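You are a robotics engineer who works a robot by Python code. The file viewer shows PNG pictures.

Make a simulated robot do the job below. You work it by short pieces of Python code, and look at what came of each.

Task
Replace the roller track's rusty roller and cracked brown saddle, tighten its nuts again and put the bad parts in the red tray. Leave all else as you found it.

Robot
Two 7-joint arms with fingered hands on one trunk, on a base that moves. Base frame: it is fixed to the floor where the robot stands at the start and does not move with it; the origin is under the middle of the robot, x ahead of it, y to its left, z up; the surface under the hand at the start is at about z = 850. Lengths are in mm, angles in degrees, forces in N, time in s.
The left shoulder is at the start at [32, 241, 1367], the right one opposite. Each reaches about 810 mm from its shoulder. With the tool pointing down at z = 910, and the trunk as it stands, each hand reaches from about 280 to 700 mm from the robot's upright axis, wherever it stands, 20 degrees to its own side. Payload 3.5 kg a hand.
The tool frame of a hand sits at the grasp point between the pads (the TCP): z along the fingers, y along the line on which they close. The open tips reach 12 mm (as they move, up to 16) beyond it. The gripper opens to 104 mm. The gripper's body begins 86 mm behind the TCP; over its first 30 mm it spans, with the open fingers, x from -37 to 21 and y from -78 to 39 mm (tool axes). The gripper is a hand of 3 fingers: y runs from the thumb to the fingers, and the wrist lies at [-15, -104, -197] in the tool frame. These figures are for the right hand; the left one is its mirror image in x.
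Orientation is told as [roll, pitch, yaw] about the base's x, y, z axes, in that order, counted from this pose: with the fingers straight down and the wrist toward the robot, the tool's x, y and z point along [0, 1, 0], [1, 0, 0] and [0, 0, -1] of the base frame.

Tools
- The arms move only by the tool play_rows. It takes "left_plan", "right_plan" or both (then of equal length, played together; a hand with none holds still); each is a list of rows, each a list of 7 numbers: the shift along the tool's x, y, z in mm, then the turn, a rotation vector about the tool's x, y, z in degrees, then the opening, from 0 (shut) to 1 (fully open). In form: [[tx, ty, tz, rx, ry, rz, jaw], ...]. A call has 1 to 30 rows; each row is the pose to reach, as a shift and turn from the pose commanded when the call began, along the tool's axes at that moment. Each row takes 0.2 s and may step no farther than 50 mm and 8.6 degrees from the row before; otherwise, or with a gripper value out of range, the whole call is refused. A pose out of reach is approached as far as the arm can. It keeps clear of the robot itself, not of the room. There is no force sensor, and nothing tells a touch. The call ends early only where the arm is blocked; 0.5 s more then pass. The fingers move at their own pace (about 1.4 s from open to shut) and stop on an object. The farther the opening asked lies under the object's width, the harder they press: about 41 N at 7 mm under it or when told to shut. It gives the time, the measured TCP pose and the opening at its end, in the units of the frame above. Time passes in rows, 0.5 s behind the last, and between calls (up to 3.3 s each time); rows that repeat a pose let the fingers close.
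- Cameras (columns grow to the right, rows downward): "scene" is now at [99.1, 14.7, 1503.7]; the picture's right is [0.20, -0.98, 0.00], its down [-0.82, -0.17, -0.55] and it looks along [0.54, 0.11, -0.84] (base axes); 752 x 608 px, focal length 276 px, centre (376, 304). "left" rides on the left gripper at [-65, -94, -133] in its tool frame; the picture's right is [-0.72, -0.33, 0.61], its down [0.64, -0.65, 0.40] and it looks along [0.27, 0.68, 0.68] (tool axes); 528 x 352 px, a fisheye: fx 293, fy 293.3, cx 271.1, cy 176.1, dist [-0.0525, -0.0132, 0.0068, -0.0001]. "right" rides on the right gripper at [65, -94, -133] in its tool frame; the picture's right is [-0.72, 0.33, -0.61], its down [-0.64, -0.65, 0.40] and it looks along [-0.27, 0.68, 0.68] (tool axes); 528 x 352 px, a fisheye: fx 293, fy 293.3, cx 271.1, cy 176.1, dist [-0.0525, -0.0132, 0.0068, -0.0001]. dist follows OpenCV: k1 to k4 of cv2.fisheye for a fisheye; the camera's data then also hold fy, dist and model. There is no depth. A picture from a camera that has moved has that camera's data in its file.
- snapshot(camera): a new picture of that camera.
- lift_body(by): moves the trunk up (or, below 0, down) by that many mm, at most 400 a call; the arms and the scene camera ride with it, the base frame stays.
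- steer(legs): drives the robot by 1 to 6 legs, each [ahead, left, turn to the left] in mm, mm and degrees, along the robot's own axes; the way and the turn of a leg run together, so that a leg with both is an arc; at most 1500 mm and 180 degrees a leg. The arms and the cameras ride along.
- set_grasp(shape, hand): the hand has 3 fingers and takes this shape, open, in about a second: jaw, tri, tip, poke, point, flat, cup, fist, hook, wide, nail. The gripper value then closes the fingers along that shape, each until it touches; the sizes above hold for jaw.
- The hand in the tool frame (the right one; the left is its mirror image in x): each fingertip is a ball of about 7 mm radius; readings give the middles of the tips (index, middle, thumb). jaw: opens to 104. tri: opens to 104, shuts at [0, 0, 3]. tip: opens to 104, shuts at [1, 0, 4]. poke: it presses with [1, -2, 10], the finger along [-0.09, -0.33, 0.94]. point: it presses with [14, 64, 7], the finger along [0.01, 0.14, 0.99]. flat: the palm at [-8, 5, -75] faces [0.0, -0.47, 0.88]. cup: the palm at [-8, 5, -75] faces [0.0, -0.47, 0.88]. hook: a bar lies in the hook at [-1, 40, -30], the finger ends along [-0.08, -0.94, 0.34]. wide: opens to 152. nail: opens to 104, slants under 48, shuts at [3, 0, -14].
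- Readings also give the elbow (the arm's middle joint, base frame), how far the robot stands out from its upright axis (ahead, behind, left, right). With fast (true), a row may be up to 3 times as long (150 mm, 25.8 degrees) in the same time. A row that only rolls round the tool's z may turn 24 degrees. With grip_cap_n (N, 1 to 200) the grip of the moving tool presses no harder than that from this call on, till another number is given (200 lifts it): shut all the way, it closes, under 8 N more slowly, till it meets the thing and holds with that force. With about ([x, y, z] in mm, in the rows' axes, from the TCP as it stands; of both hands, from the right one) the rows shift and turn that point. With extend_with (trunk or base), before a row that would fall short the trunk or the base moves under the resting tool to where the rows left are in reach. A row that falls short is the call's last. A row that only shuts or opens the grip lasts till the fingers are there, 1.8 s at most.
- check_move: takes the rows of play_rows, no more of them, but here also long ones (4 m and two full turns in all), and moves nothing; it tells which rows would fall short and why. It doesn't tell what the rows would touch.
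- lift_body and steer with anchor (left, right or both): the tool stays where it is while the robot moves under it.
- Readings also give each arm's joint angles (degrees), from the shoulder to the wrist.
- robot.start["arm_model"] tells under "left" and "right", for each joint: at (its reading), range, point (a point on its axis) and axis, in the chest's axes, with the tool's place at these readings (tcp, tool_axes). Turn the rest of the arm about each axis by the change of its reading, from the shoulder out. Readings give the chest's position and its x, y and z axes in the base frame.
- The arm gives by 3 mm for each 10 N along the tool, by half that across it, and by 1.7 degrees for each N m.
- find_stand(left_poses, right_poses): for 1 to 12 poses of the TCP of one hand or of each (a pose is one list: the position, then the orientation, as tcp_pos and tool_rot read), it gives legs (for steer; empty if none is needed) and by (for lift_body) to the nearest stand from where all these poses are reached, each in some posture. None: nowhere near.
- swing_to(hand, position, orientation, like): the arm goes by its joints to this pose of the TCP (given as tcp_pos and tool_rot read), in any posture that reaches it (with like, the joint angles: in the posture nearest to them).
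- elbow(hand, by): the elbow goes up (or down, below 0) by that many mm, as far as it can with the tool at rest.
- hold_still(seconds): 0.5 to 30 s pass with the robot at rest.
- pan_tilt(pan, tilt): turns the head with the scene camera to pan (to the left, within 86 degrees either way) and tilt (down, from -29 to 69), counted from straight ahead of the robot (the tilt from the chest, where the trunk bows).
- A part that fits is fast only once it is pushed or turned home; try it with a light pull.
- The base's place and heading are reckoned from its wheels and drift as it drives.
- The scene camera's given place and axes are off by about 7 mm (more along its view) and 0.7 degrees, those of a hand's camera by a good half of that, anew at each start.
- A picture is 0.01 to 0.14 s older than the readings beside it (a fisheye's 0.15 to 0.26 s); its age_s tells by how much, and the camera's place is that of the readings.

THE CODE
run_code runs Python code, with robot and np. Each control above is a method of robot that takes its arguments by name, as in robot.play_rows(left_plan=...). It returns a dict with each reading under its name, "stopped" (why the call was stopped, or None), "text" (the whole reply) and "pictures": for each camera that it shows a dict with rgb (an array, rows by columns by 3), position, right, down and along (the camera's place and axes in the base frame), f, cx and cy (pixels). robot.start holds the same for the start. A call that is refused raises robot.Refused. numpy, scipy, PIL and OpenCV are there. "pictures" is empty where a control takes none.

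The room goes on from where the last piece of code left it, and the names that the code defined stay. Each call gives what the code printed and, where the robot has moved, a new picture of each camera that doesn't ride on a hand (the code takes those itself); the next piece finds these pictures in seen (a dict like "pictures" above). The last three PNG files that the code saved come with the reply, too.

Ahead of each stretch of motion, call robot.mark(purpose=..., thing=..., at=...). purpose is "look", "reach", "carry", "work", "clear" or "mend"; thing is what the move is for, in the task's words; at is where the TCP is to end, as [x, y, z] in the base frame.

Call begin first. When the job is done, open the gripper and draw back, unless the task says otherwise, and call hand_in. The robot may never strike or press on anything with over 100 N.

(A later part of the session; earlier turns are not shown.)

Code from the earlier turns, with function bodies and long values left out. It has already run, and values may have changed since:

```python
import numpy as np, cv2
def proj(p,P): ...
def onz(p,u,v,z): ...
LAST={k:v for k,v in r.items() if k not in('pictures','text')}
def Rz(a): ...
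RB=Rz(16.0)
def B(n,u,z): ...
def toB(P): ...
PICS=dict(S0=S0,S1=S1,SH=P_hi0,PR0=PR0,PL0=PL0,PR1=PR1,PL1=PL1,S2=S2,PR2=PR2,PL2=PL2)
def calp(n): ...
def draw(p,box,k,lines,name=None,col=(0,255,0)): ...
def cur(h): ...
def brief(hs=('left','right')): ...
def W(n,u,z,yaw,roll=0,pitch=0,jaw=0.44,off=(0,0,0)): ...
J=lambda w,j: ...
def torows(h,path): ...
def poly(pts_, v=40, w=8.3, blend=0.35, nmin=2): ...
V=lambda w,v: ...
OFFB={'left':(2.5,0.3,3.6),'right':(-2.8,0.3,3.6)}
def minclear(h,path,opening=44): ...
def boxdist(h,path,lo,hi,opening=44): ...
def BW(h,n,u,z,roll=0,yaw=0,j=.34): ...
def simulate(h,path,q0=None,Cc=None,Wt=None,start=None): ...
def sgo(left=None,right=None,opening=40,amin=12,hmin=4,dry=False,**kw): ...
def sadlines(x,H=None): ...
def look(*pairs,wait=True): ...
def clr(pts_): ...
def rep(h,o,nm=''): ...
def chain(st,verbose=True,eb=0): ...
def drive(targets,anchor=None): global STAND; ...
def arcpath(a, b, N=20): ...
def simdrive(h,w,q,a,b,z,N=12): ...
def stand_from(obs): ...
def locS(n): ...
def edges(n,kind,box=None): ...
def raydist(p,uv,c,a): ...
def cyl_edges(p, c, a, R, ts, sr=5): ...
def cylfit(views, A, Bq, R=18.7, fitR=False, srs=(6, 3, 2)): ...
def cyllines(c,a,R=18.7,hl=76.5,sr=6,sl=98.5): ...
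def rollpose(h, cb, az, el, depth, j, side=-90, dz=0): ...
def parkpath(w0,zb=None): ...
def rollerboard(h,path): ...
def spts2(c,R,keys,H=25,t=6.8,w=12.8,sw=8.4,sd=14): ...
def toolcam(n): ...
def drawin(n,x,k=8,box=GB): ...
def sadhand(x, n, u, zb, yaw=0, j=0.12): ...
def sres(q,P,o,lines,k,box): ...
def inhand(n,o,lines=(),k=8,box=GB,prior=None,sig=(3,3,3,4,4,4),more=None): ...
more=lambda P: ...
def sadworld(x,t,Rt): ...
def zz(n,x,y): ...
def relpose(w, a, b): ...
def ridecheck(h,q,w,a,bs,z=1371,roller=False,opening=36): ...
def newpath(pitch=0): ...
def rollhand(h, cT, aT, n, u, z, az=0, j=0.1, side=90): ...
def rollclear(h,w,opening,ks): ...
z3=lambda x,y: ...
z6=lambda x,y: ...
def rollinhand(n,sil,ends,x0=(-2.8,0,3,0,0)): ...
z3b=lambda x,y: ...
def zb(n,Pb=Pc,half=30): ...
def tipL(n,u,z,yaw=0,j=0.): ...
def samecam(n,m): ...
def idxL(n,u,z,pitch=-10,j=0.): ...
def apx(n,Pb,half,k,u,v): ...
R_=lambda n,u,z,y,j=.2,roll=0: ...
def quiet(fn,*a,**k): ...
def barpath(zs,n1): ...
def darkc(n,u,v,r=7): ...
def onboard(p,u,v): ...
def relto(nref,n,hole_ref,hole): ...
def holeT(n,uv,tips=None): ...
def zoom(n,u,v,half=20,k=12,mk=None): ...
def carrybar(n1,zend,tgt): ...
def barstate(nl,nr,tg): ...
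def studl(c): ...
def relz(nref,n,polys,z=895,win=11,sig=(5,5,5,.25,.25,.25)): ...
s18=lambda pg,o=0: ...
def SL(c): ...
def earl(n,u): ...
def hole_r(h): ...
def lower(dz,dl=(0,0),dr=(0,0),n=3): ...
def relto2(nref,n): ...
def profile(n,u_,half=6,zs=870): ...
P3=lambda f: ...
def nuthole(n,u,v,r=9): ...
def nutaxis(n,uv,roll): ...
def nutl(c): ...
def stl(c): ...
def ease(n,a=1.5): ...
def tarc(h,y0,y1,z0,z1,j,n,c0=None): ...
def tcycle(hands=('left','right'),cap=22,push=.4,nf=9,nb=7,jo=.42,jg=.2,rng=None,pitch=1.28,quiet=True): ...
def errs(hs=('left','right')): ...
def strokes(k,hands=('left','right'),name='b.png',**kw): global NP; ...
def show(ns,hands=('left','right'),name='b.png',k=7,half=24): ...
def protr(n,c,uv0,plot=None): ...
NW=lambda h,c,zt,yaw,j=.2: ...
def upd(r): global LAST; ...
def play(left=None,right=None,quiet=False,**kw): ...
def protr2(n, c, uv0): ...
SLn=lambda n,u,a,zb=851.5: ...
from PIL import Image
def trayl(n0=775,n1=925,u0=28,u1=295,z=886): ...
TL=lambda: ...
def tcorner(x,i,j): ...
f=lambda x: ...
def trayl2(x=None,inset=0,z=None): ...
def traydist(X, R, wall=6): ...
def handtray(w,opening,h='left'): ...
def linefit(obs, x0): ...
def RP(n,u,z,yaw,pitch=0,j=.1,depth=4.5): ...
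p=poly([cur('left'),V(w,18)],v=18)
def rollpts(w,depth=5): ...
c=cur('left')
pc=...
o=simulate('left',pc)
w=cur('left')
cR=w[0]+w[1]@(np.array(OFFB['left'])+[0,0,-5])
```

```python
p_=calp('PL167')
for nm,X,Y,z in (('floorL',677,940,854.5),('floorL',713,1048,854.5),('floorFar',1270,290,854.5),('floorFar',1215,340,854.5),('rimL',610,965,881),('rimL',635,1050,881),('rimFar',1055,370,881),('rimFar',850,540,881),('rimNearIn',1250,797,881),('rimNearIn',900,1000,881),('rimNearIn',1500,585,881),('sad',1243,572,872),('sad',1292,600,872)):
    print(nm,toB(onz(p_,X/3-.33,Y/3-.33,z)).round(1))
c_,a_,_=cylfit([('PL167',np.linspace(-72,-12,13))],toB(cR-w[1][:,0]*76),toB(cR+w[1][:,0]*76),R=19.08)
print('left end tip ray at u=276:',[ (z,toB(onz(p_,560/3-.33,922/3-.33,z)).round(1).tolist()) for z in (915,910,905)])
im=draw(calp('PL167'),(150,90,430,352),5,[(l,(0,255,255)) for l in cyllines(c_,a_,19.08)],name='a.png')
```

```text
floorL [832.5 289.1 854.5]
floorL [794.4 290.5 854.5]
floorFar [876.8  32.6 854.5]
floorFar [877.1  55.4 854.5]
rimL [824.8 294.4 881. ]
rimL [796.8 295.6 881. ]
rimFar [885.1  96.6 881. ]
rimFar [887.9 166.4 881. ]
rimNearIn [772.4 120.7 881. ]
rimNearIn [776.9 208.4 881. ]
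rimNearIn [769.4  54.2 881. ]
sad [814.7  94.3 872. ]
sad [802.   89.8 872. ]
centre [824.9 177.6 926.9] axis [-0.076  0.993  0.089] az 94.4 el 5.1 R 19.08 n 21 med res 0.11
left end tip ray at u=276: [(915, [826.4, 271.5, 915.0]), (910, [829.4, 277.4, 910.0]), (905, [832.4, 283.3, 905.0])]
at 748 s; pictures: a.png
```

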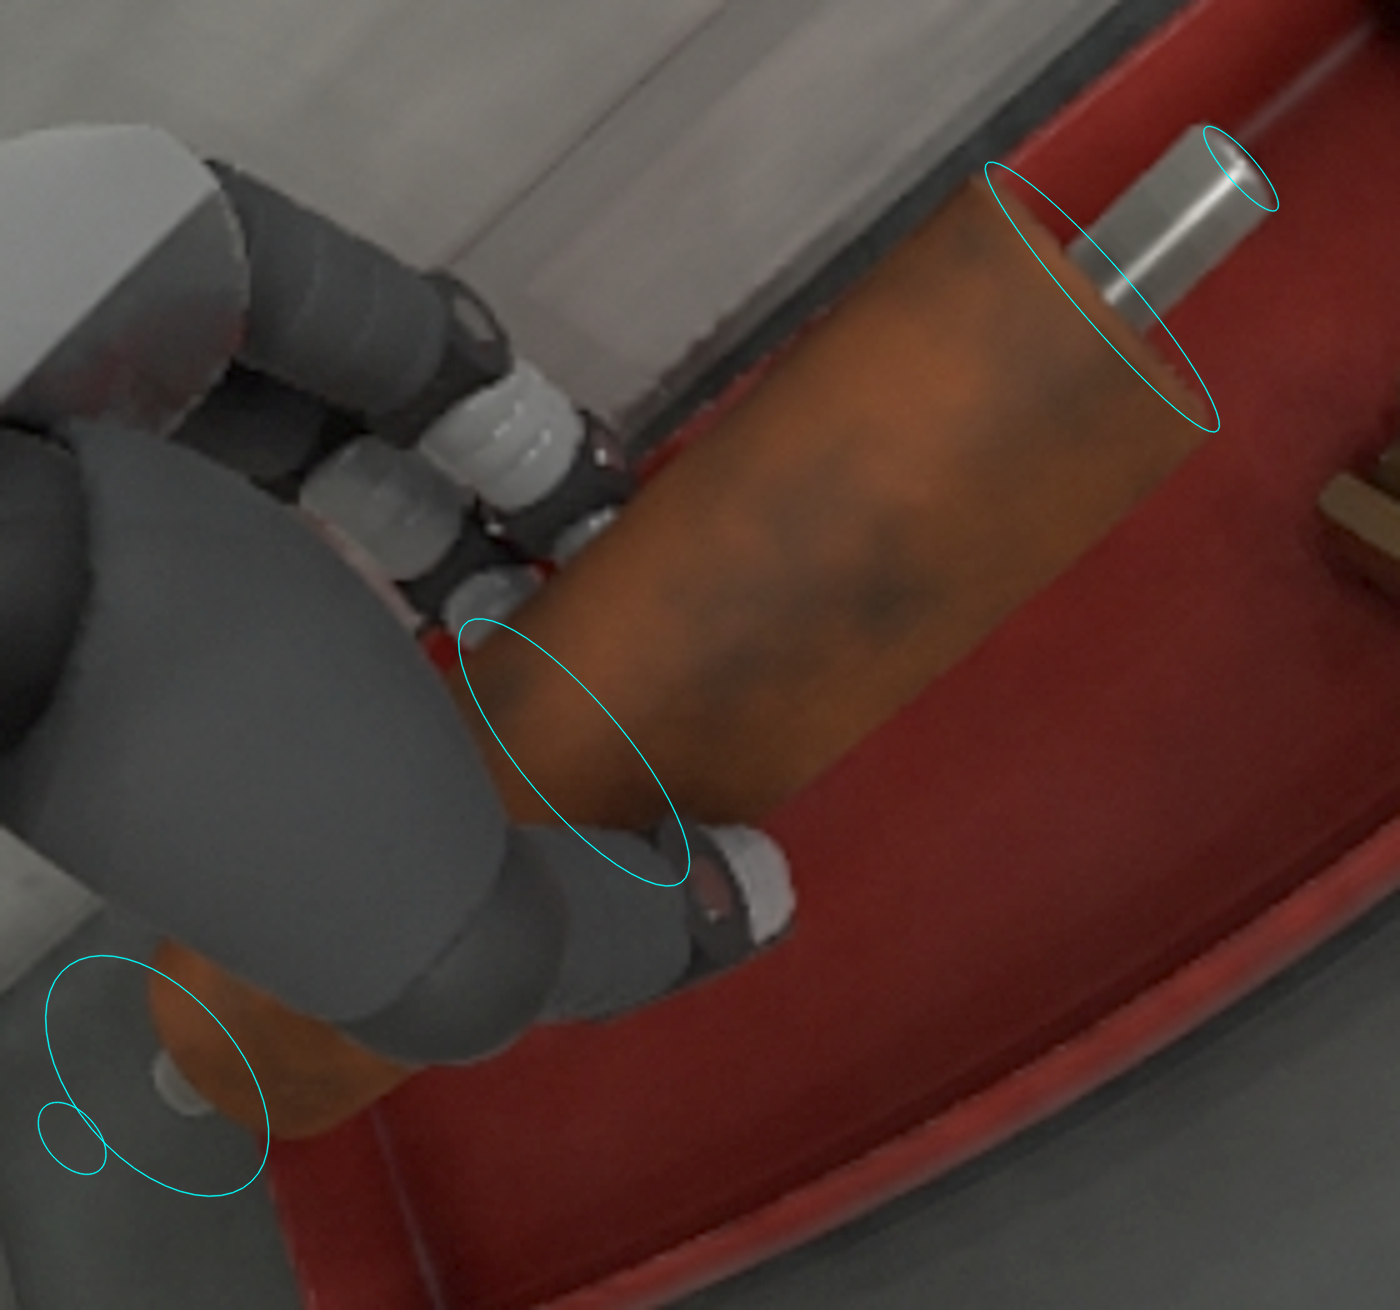

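```python
print([ (z,toB(onz(p_,1197/3-.33,368/3-.33,z)).round(1).tolist()) for z in (916,919,922)])
offR=np.array(OFFB['left'])-[0,0,5]
wE=W(830.5,181,874.3,-0.5,2.5,-2,.1,off=offR); print(handtray(wE,36),handtray(wE,47),traydist(*rollpts(wE),wall=3))
p=poly([cur('left'),V(W(830.5,181,892,-0.5,2.5,-2,.1,off=offR),16),V(wE,9)],v=16)
sgo(left=p,opening=36)
look(('left','PL168')); brief(['left'])
w=cur('left'); cR=w[0]+w[1]@offR
im=draw(calp('PL168'),(0,0,528,352),3,trayl2()+[(l,(0,255,255)) for l in cyllines(cR,RB@Rz(-.5)@[0,1,0],19.08)],name='a.png')
```

```text
[(916, [833.8, 78.5, 916.0]), (919, [831.8, 79.2, 919.0]), (922, [829.8, 79.8, 922.0])]
[  4.5   9.4 131.9  87.2] [  0.6   4.3 131.8  87. ] [29.5 36.6 54.5 10.8]
 arm left {'wallL': (54, 0), 'boardL': (41, 4), 'bench': (105, 4)} ik err 0.1 end elbow [ 667.  328. 1306.] q [ 12.  82. -66.  88.  23. -42. 120.]
  hand left rows 5 board 1 (45.4, [15.0, -104.0, -197.0]) wall 45
t 749.7
  left B [830.3 177.9 872.4] rot [ 2.6  2.  -0.7] err [ 0.1 -0.6 -0.4] [ 0.1  -0.   -0.25] w 27.3 tips [[-7.4, 21.8, 4.5], [10.1, 22.1, 3.9], [-1.2, -23.1, 1.8]]
{'left': [664.0, 329.0, 1306.0], 'right': [-53.0, -3.0, 1070.0]}
  left B [830.6 177.8 872.9] rot [ 2.6  2.  -0.7] err [ 0.5 -0.7  0.1] [ 0.1  -0.   -0.25] w 27.3 tips [[-7.4, 21.8, 4.5], [10.1, 22.1, 3.9], [-1.2, -23.1, 1.8]]
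at 750 s; pictures: scene, a.png
```

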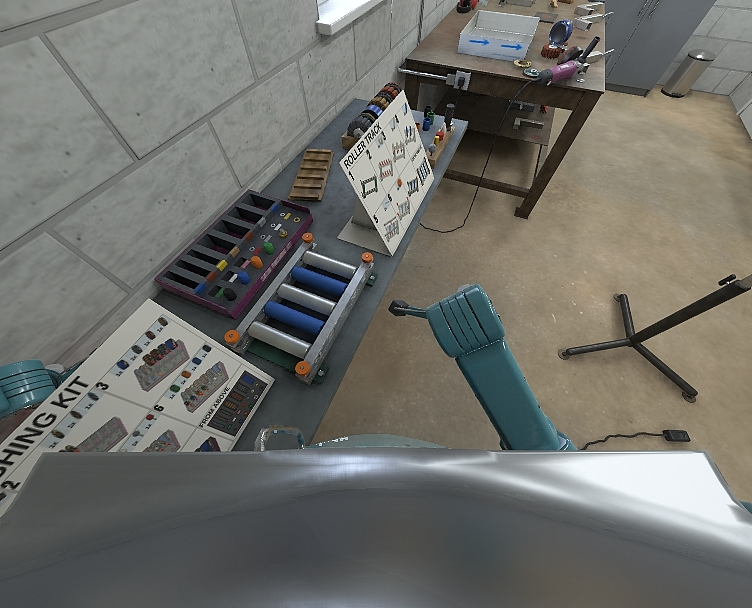

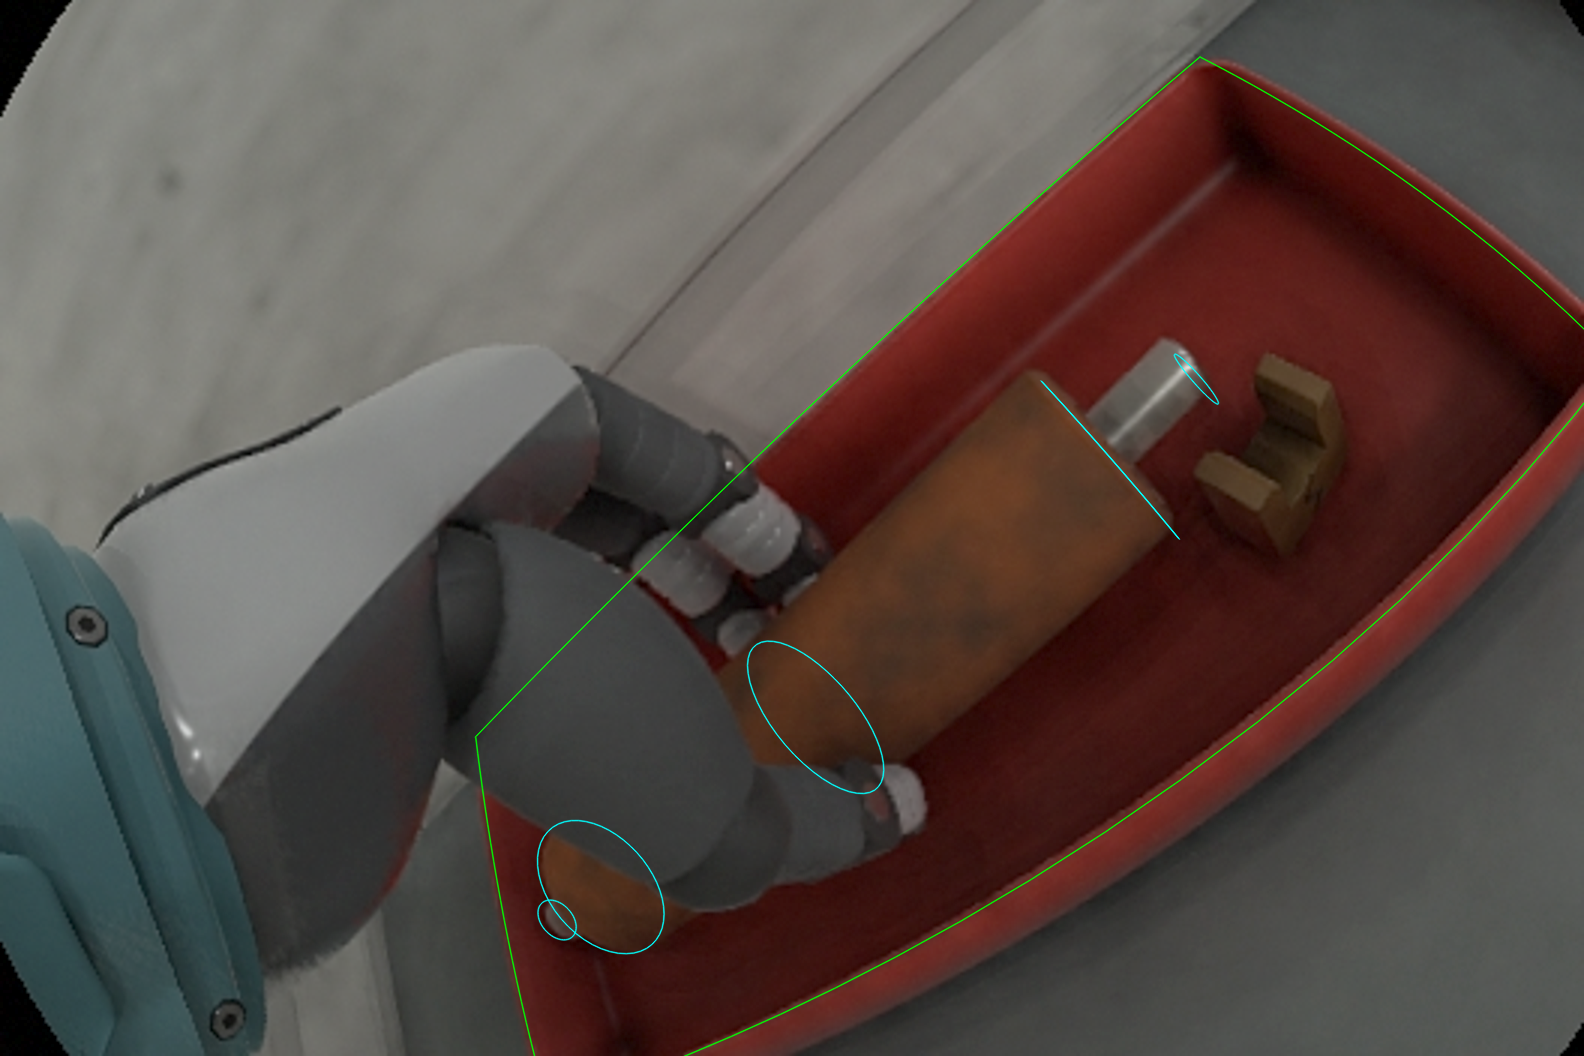

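```python
w=W(830.5,181,873.3,-0.5,2.5,-2,.1,off=offR)
play(left=[w,J(w,.3),J(w,.38),J(w,.45),J(w,.45)])
look(('left','PL169'),wait=False)
robot.mark(purpose='clear',thing='rusty roller',at=[float(x) for x in B(828,178,945)])
p=poly([cur('left'),V(W(830.5,181,900,-0.5,2.5,-2,.45,off=offR),18),W(826,172,950,-8,0,-6,.45,off=offR)],v=28)
print([handtray(x,47).min() for x in p])
sgo(left=p,opening=47)
look(('left','PL170'))
draw(calp('PL169'),(0,0,528,352),2,[],name='a.png'); im=draw(calp('PL170'),(0,0,528,352),3,trayl2(),name='b.png')
```

```text
t 752.5
  left B [829.3 178.9 872.6] rot [ 2.7  1.9 -0.6] err [-0.8  0.3  0.8] [ 0.2  -0.1  -0.15] w 45.5 tips [[-5.9, 30.2, 3.8], [10.2, 30.7, 4.3], [0.6, -30.4, 3.0]]
[np.float64(3.3), np.float64(11.6), np.float64(28.2), np.float64(51.7), np.float64(58.1)]
 arm left {'wallL': (46, 4), 'boardL': (43, 0), 'bench': (110, 0)} ik err 0.2 end elbow [ 668.  343. 1381.] q [ 13.  97. -65.  99.  33. -35. 110.]
  hand left rows 5 board 1 (44.8, [15.0, -104.0, -197.0]) wall 42
t 753.9
  left B [824.1 169.9 948.5] rot [ 0.1  6.1 -8. ] err [-1.2  0.3 -0.1] [ 0.11  0.09 -0.05] w 45.5 tips [[-5.9, 30.2, 3.8], [10.2, 30.7, 4.3], [0.6, -30.4, 3.0]]
{'left': [666.0, 344.0, 1383.0], 'right': [-53.0, -3.0, 1070.0]}
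at 754 s; pictures: scene, a.png, b.png
```

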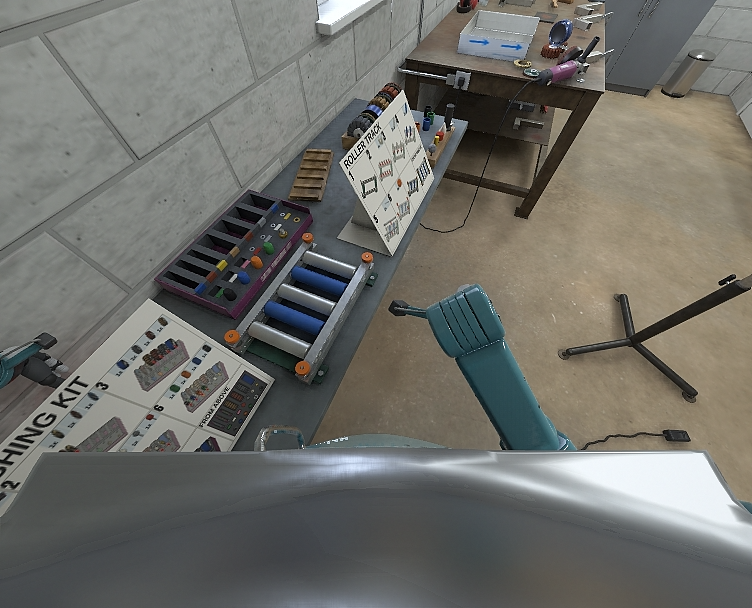

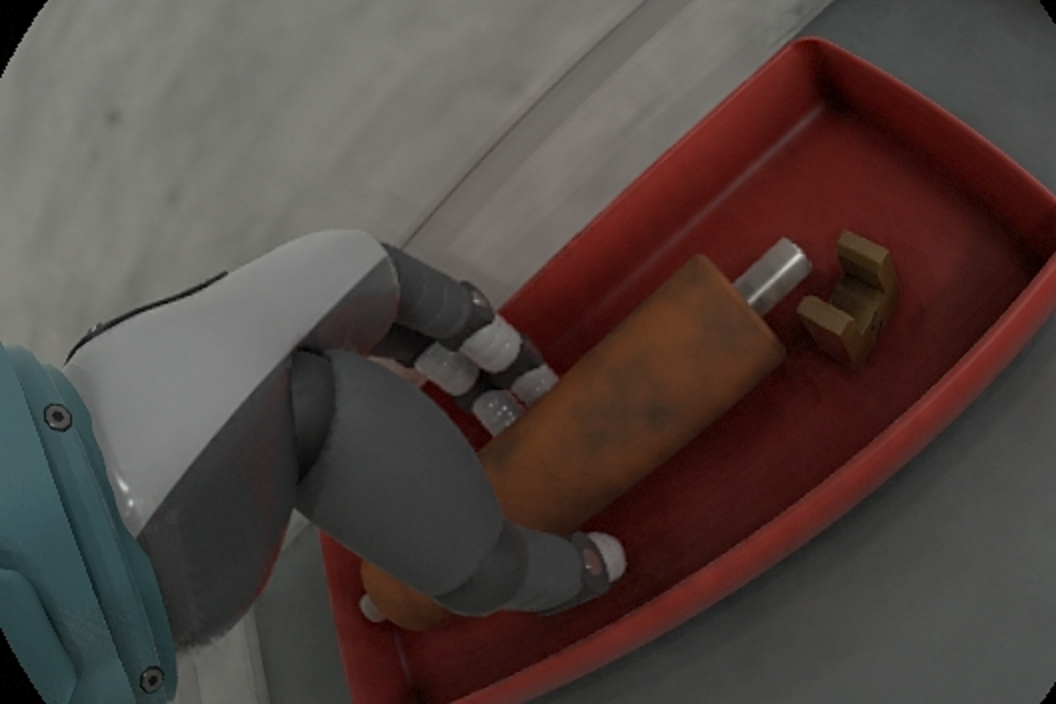

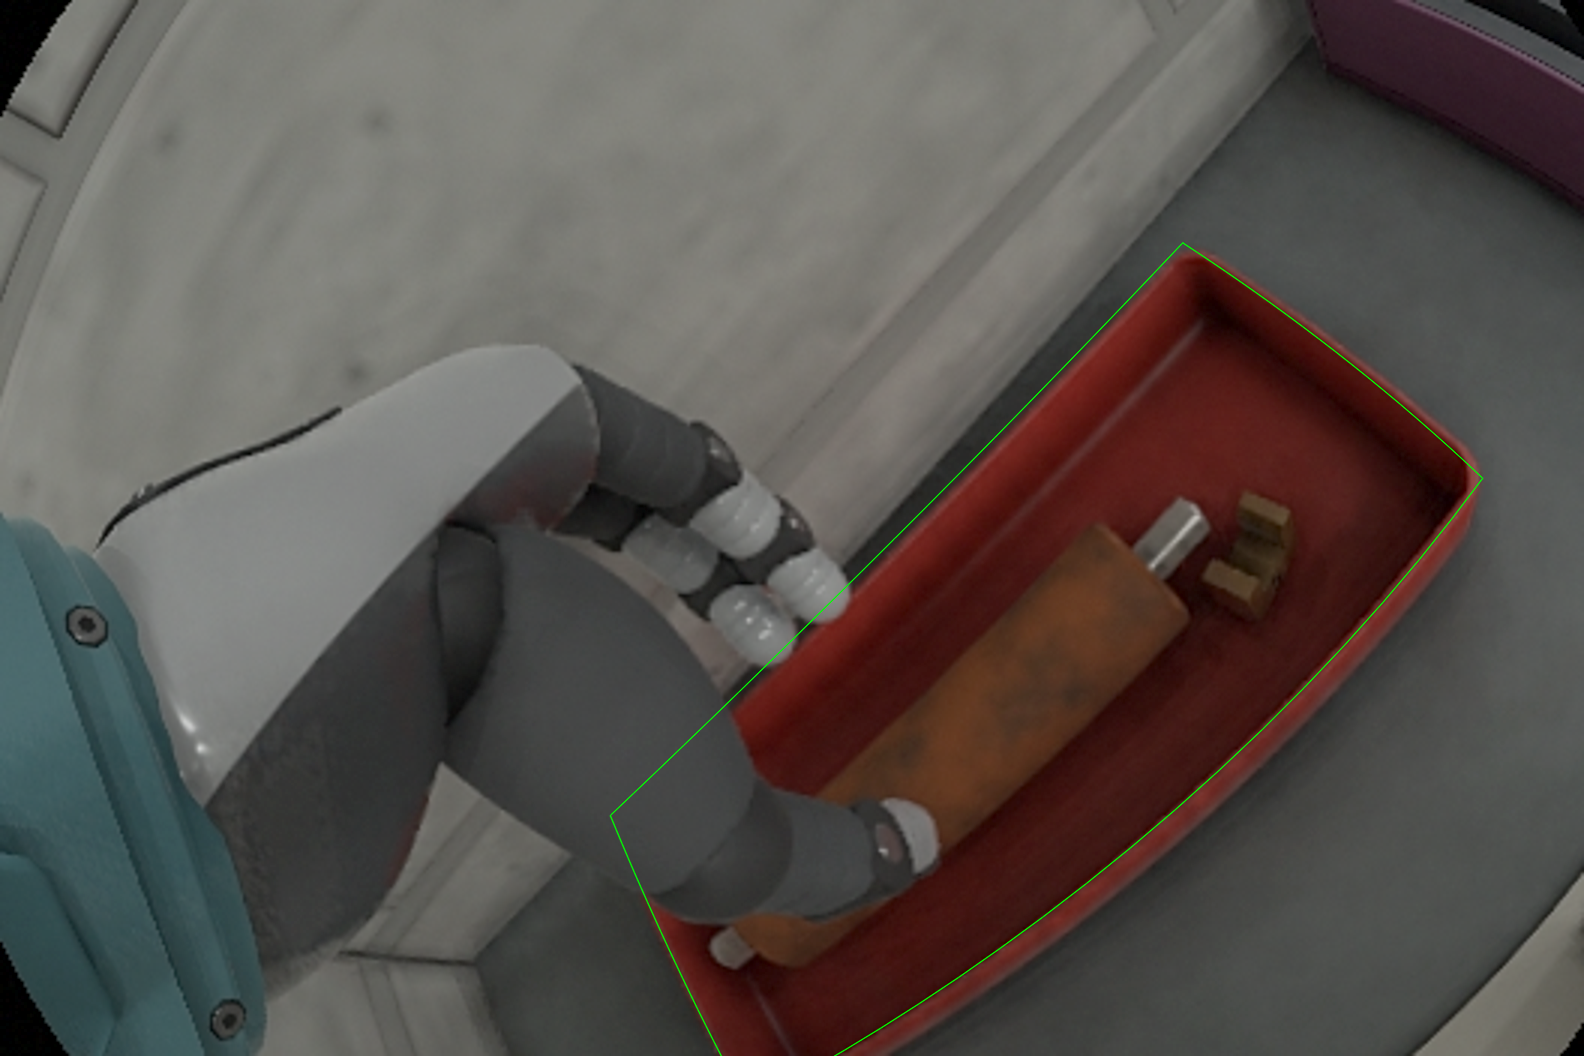

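```python
c=cur('left'); cands={}
for nm,pts in dict(
  a=[W(795,50,980,-62,0,-10,.55,off=offR),BW('left',740,-150,1020,0,-88,.7),BW('left',560,-150,1050,0,-88,.9),BW('left',440,-130,1090,0,-88,1.)],
  b=[W(800,20,985,-40,0,-10,.55,off=offR),BW('left',750,-150,1030,0,-70,.7),BW('left',560,-160,1070,0,-80,.9),BW('left',420,-130,1110,0,-80,1.)],
  c=[W(800,20,985,-45,0,-10,.55,off=offR),BW('left',745,-165,1030,0,-75,.7),BW('left',560,-170,1080,0,-80,.9),BW('left',400,-110,1130,0,-80,1.)]).items():
    p=poly([c]+pts,v=42); o=simulate('left',p); rep('left',o,nm); cands[nm]=p
    print('    ',minclear('left',p,80),[round(clr(x[1])) for x in o],'box',boxdist('left',p,(672,-505,851),(900,-88,925),80).min()); print('     q5',[round(x[0][4]) for x in o],'\n     q6',[round(x[0][5]) for x in o])
```

```text
a clear 17@20/21 err 0.2 margin 9 elbow [ 630.  169. 1201.] q [ 40.  45. -50. 135.  35. -86.  46.]
     (10, (34.1, [-65.0, -97.0, -137.0])) [46, 47, 49, 51, 53, 56, 59, 67, 80, 99, 92, 76, 71, 71, 69, 62, 52, 43, 33, 21, 17] box 56.9
     q5 [33, 35, 39, 46, 55, 65, 74, 77, 75, 75, 74, 74, 72, 65, 59, 53, 47, 43, 40, 36, 35] 
     q6 [-33, -31, -29, -27, -26, -26, -29, -33, -38, -42, -46, -49, -50, -51, -53, -57, -63, -69, -76, -83, -86]
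   b clear 26@17/18 err 0.2 margin 6 elbow [ 623.  132. 1209.] q [ 47.  40. -57. 138.  33. -97.  59.]
     (5, (36.3, [-65.0, -97.0, -137.0])) [47, 51, 58, 69, 83, 98, 101, 91, 83, 82, 80, 76, 68, 60, 50, 39, 29, 26] box 58.9
     q5 [35, 41, 48, 54, 56, 56, 56, 57, 58, 55, 51, 48, 45, 42, 39, 36, 34, 33] 
     q6 [-35, -36, -39, -43, -46, -48, -49, -50, -50, -53, -56, -61, -65, -71, -78, -86, -94, -97]
   c clear 29@19/20 err 0.2 margin 1 elbow [ 616.  116. 1211.] q [  50.   38.  -57.  143.   34. -105.   64.]
     (6, (35.9, [-65.0, -97.0, -137.0])) [47, 50, 54, 61, 73, 87, 102, 99, 87, 78, 77, 76, 73, 67, 61, 55, 47, 39, 30, 29] box 59.0
     q5 [35, 39, 46, 53, 59, 60, 59, 60, 61, 61, 58, 54, 50, 47, 44, 41, 39, 37, 35, 34] 
     q6 [-34, -35, -36, -38, -42, -45, -47, -48, -50, -50, -53, -56, -61, -66, -71, -78, -85, -93, -101, -105]
at 754 s; pictures: none, as the robot has not moved
```

```python
for nm,e in dict(d=(520,-130,1100,-90),e=(500,-100,1120,-90),f=(480,-80,1140,-90),g=(500,-110,1150,-85)).items():
    pts=[W(800,20,985,-45,0,-10,.55,off=offR),BW('left',745,-160,1030,0,-78,.7),BW('left',600,-160,1075,0,-88,.9),BW('left',e[0],e[1],e[2],0,e[3],1.)]
    p=poly([c]+pts,v=42); o=simulate('left',p); rep('left',o,nm); cands[nm]=p
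    print('    ',minclear('left',p,104),[round(clr(x[1])) for x in o],'box',boxdist('left',p,(672,-505,851),(900,-88,925),80).min())
```

```text
d clear 47@0/17 err 0.2 margin 15 elbow [ 667.  216. 1257.] q [ 44.  60. -49. 129.  50. -70.  36.]
     (6, (36.0, [-65.0, -97.0, -137.0])) [47, 50, 54, 61, 71, 85, 101, 102, 89, 81, 81, 83, 83, 81, 80, 78, 77] box 59.5
   e clear 47@0/18 err 0.2 margin 6 elbow [ 672.  229. 1269.] q [ 43.  64. -48. 138.  50. -74.  42.]
     (6, (36.1, [-65.0, -97.0, -137.0])) [47, 50, 54, 61, 71, 83, 99, 104, 91, 81, 81, 83, 83, 82, 85, 89, 89, 89] box 58.4
   f clear 47@0/18 err 0.3 margin 0 elbow [ 674.  228. 1275.] q [ 46.  64. -47. 144.  52. -79.  47.]
     (6, (36.0, [-65.0, -97.0, -137.0])) [47, 50, 55, 62, 74, 88, 105, 98, 86, 80, 82, 83, 82, 84, 90, 95, 95, 95] box 58.1
   g clear 47@0/18 err 0.2 margin 6 elbow [ 671.  205. 1270.] q [ 49.  60. -46. 138.  52. -83.  47.]
     (6, (36.0, [-65.0, -97.0, -137.0])) [47, 50, 54, 61, 73, 85, 101, 101, 89, 81, 81, 83, 83, 82, 86, 90, 90, 90] box 59.5
at 754 s; pictures: none, as the robot has not moved
```

```python
robot.mark(purpose='clear',thing='rusty roller',at=[float(x) for x in B(520,-130,1100)])
sgo(left=cands['d'],opening=104)
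look(('left','PL171'),('scene','PS171'))
Image.fromarray(PICS['PL171']['rgb']).resize((1584,1056),Image.BICUBIC).save('a.png')
Image.fromarray(PICS['PS171']['rgb']).crop((140,130,470,420)).resize((1650,1450),Image.BICUBIC).save('b.png')
```

```text
arm left {'wallL': (47, 0), 'boardL': (77, 16)} ik err 0.2 end elbow [ 667.  216. 1257.] q [ 44.  60. -49. 129.  50. -70.  36.]
  hand left rows 17 board 6 (36.0, [-65.0, -97.0, -137.0]) wall 26
t 758.2
  left B [ 515.3 -129.2 1103.9] rot [  0.1  -0.1 -89.9] err [-2.2  0.5  0.3] [-0.1  -0.1   0.06] w 95.5 tips [[-6.2, 53.5, 4.1], [11.4, 58.6, 3.9], [-0.2, -58.9, 1.2]]
{'left': [667.0, 218.0, 1265.0], 'right': [-54.0, -0.0, 1070.0]}
at 759 s; pictures: scene, a.png, b.png
```

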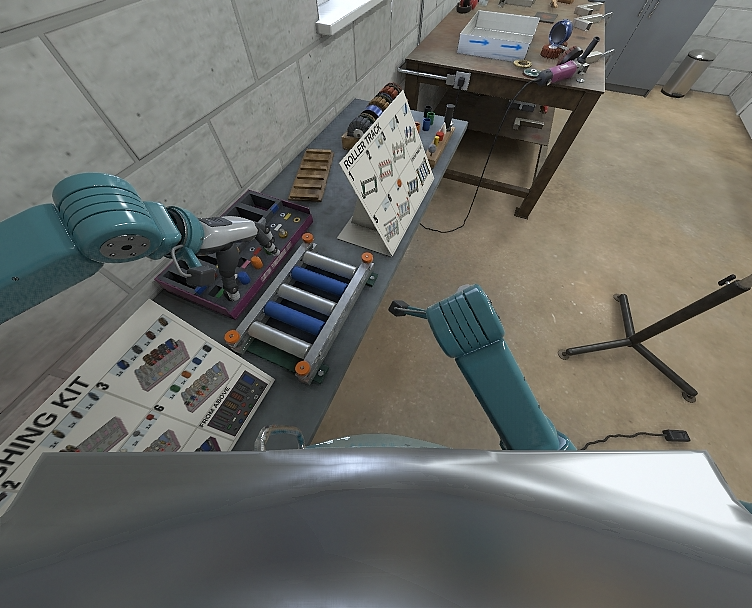

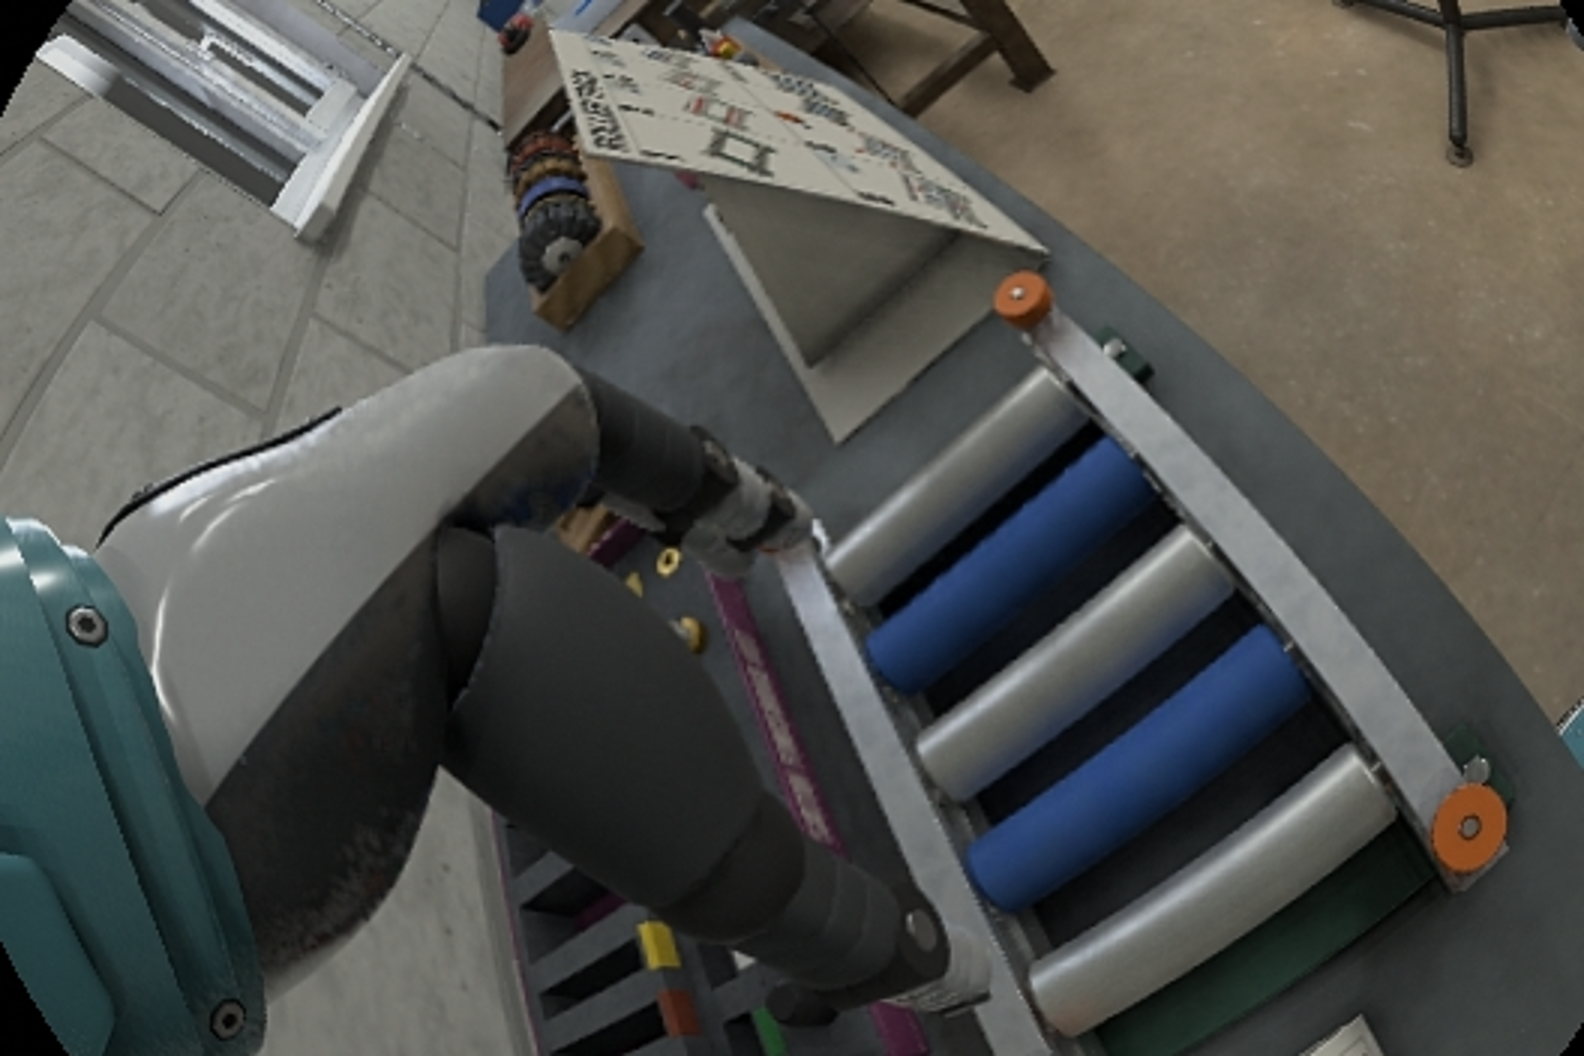

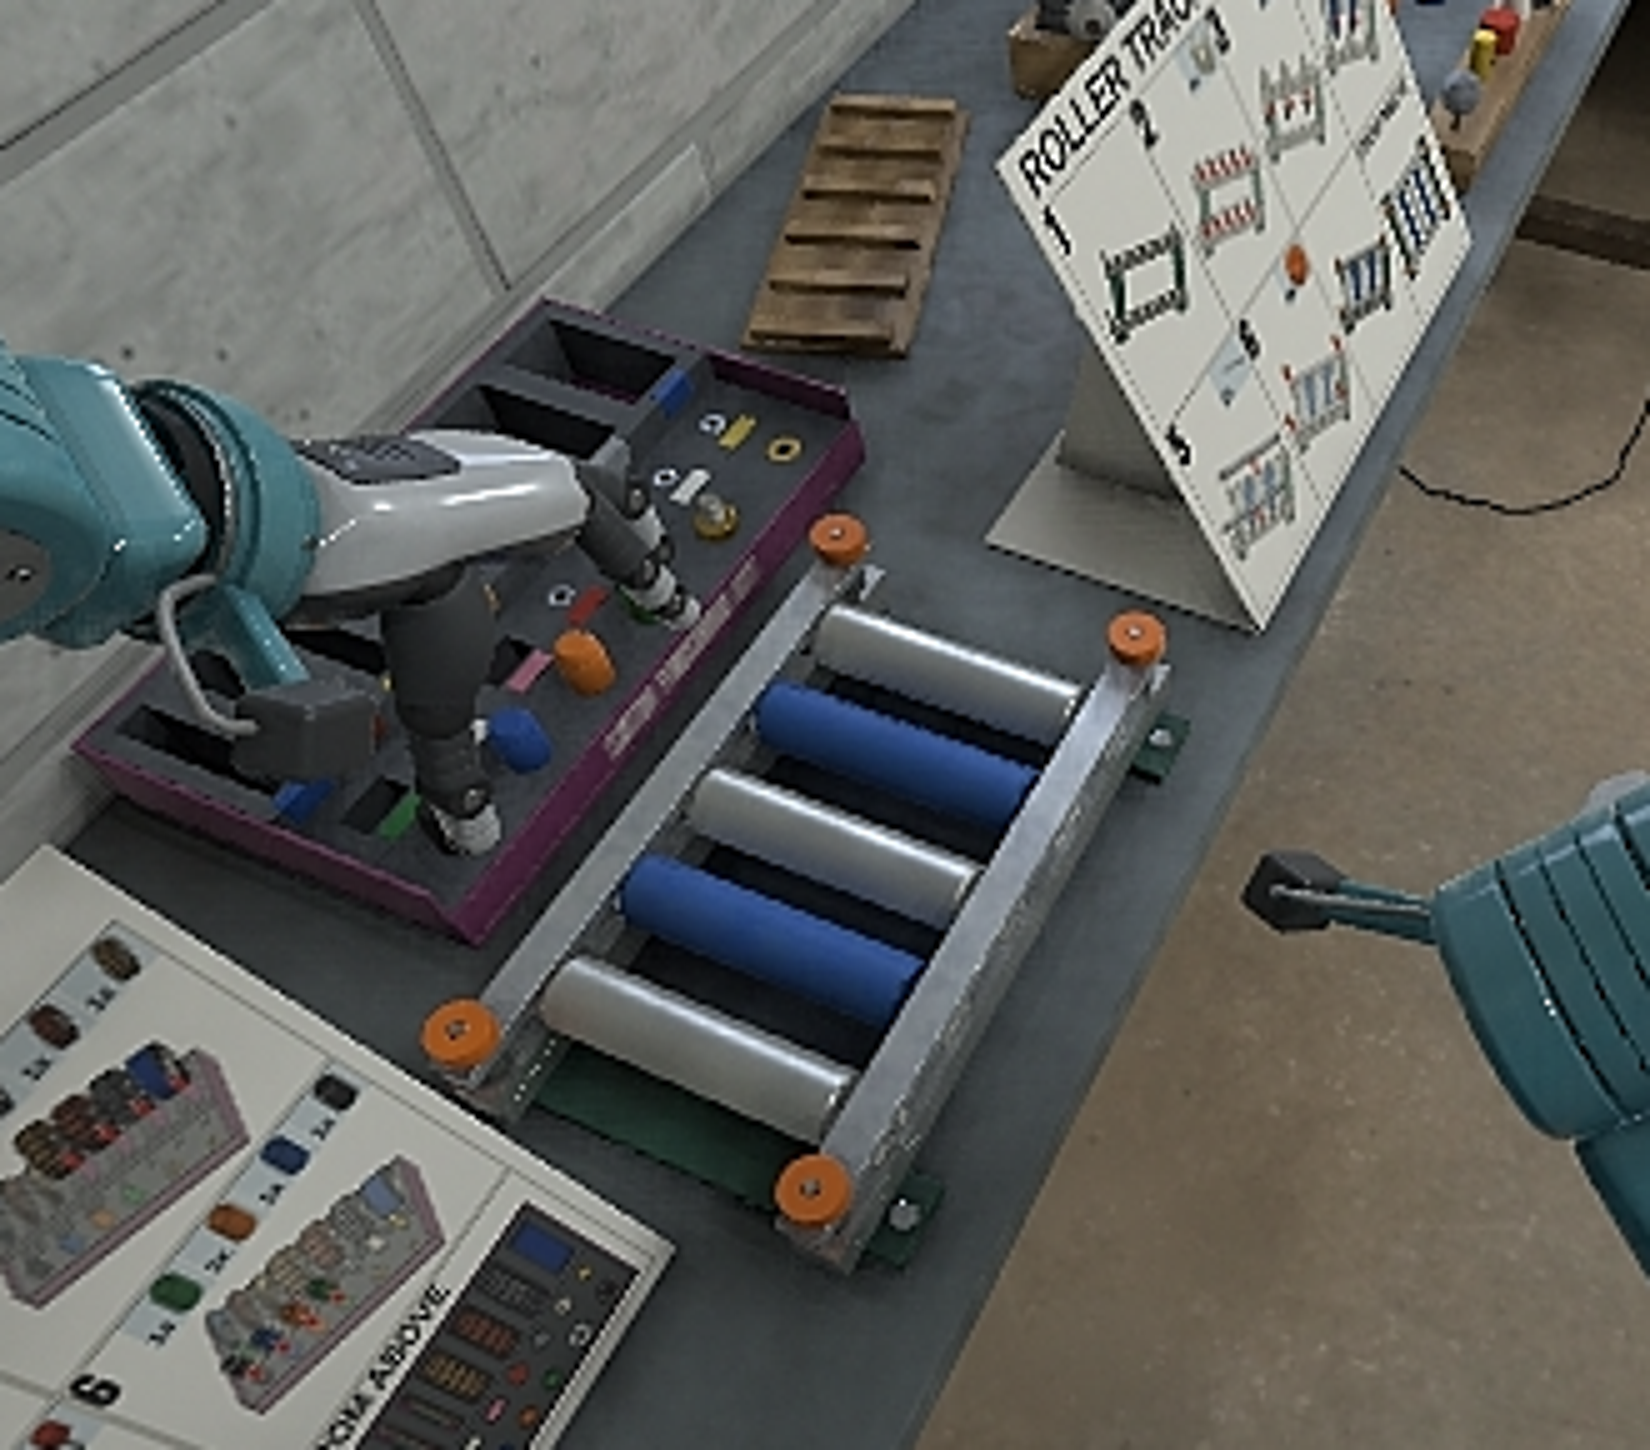

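```python
print([k for k in PICS if PICS[k]['cam']=='scene'][:6])
Image.fromarray(robot.start['pictures']['scene']['rgb']).resize((1504,1216),Image.BICUBIC).save('a.png')
n0=[k for k in PICS if PICS[k]['cam']=='scene'][0]
def warp(n,z=856):
    N,U=np.meshgrid(np.arange(930,330,-1.),np.arange(460,-1300,-1.),indexing='ij'); P=np.stack([N,U,np.full_like(N,z)],-1).reshape(-1,3)@RB.T
    uv=proj(calp(n),P).reshape(*N.shape,2).astype(np.float32); return cv2.remap(PICS[n]['rgb'],uv[...,0],uv[...,1],cv2.INTER_CUBIC)
Image.fromarray(np.concatenate([warp(n0),warp('PS157'),warp('PS171')],0)).save('b.png')
```

```text
['S0', 'S1', 'SH', 'S2', 'S4', 'S8']
at 759 s; pictures: a.png, b.png
```

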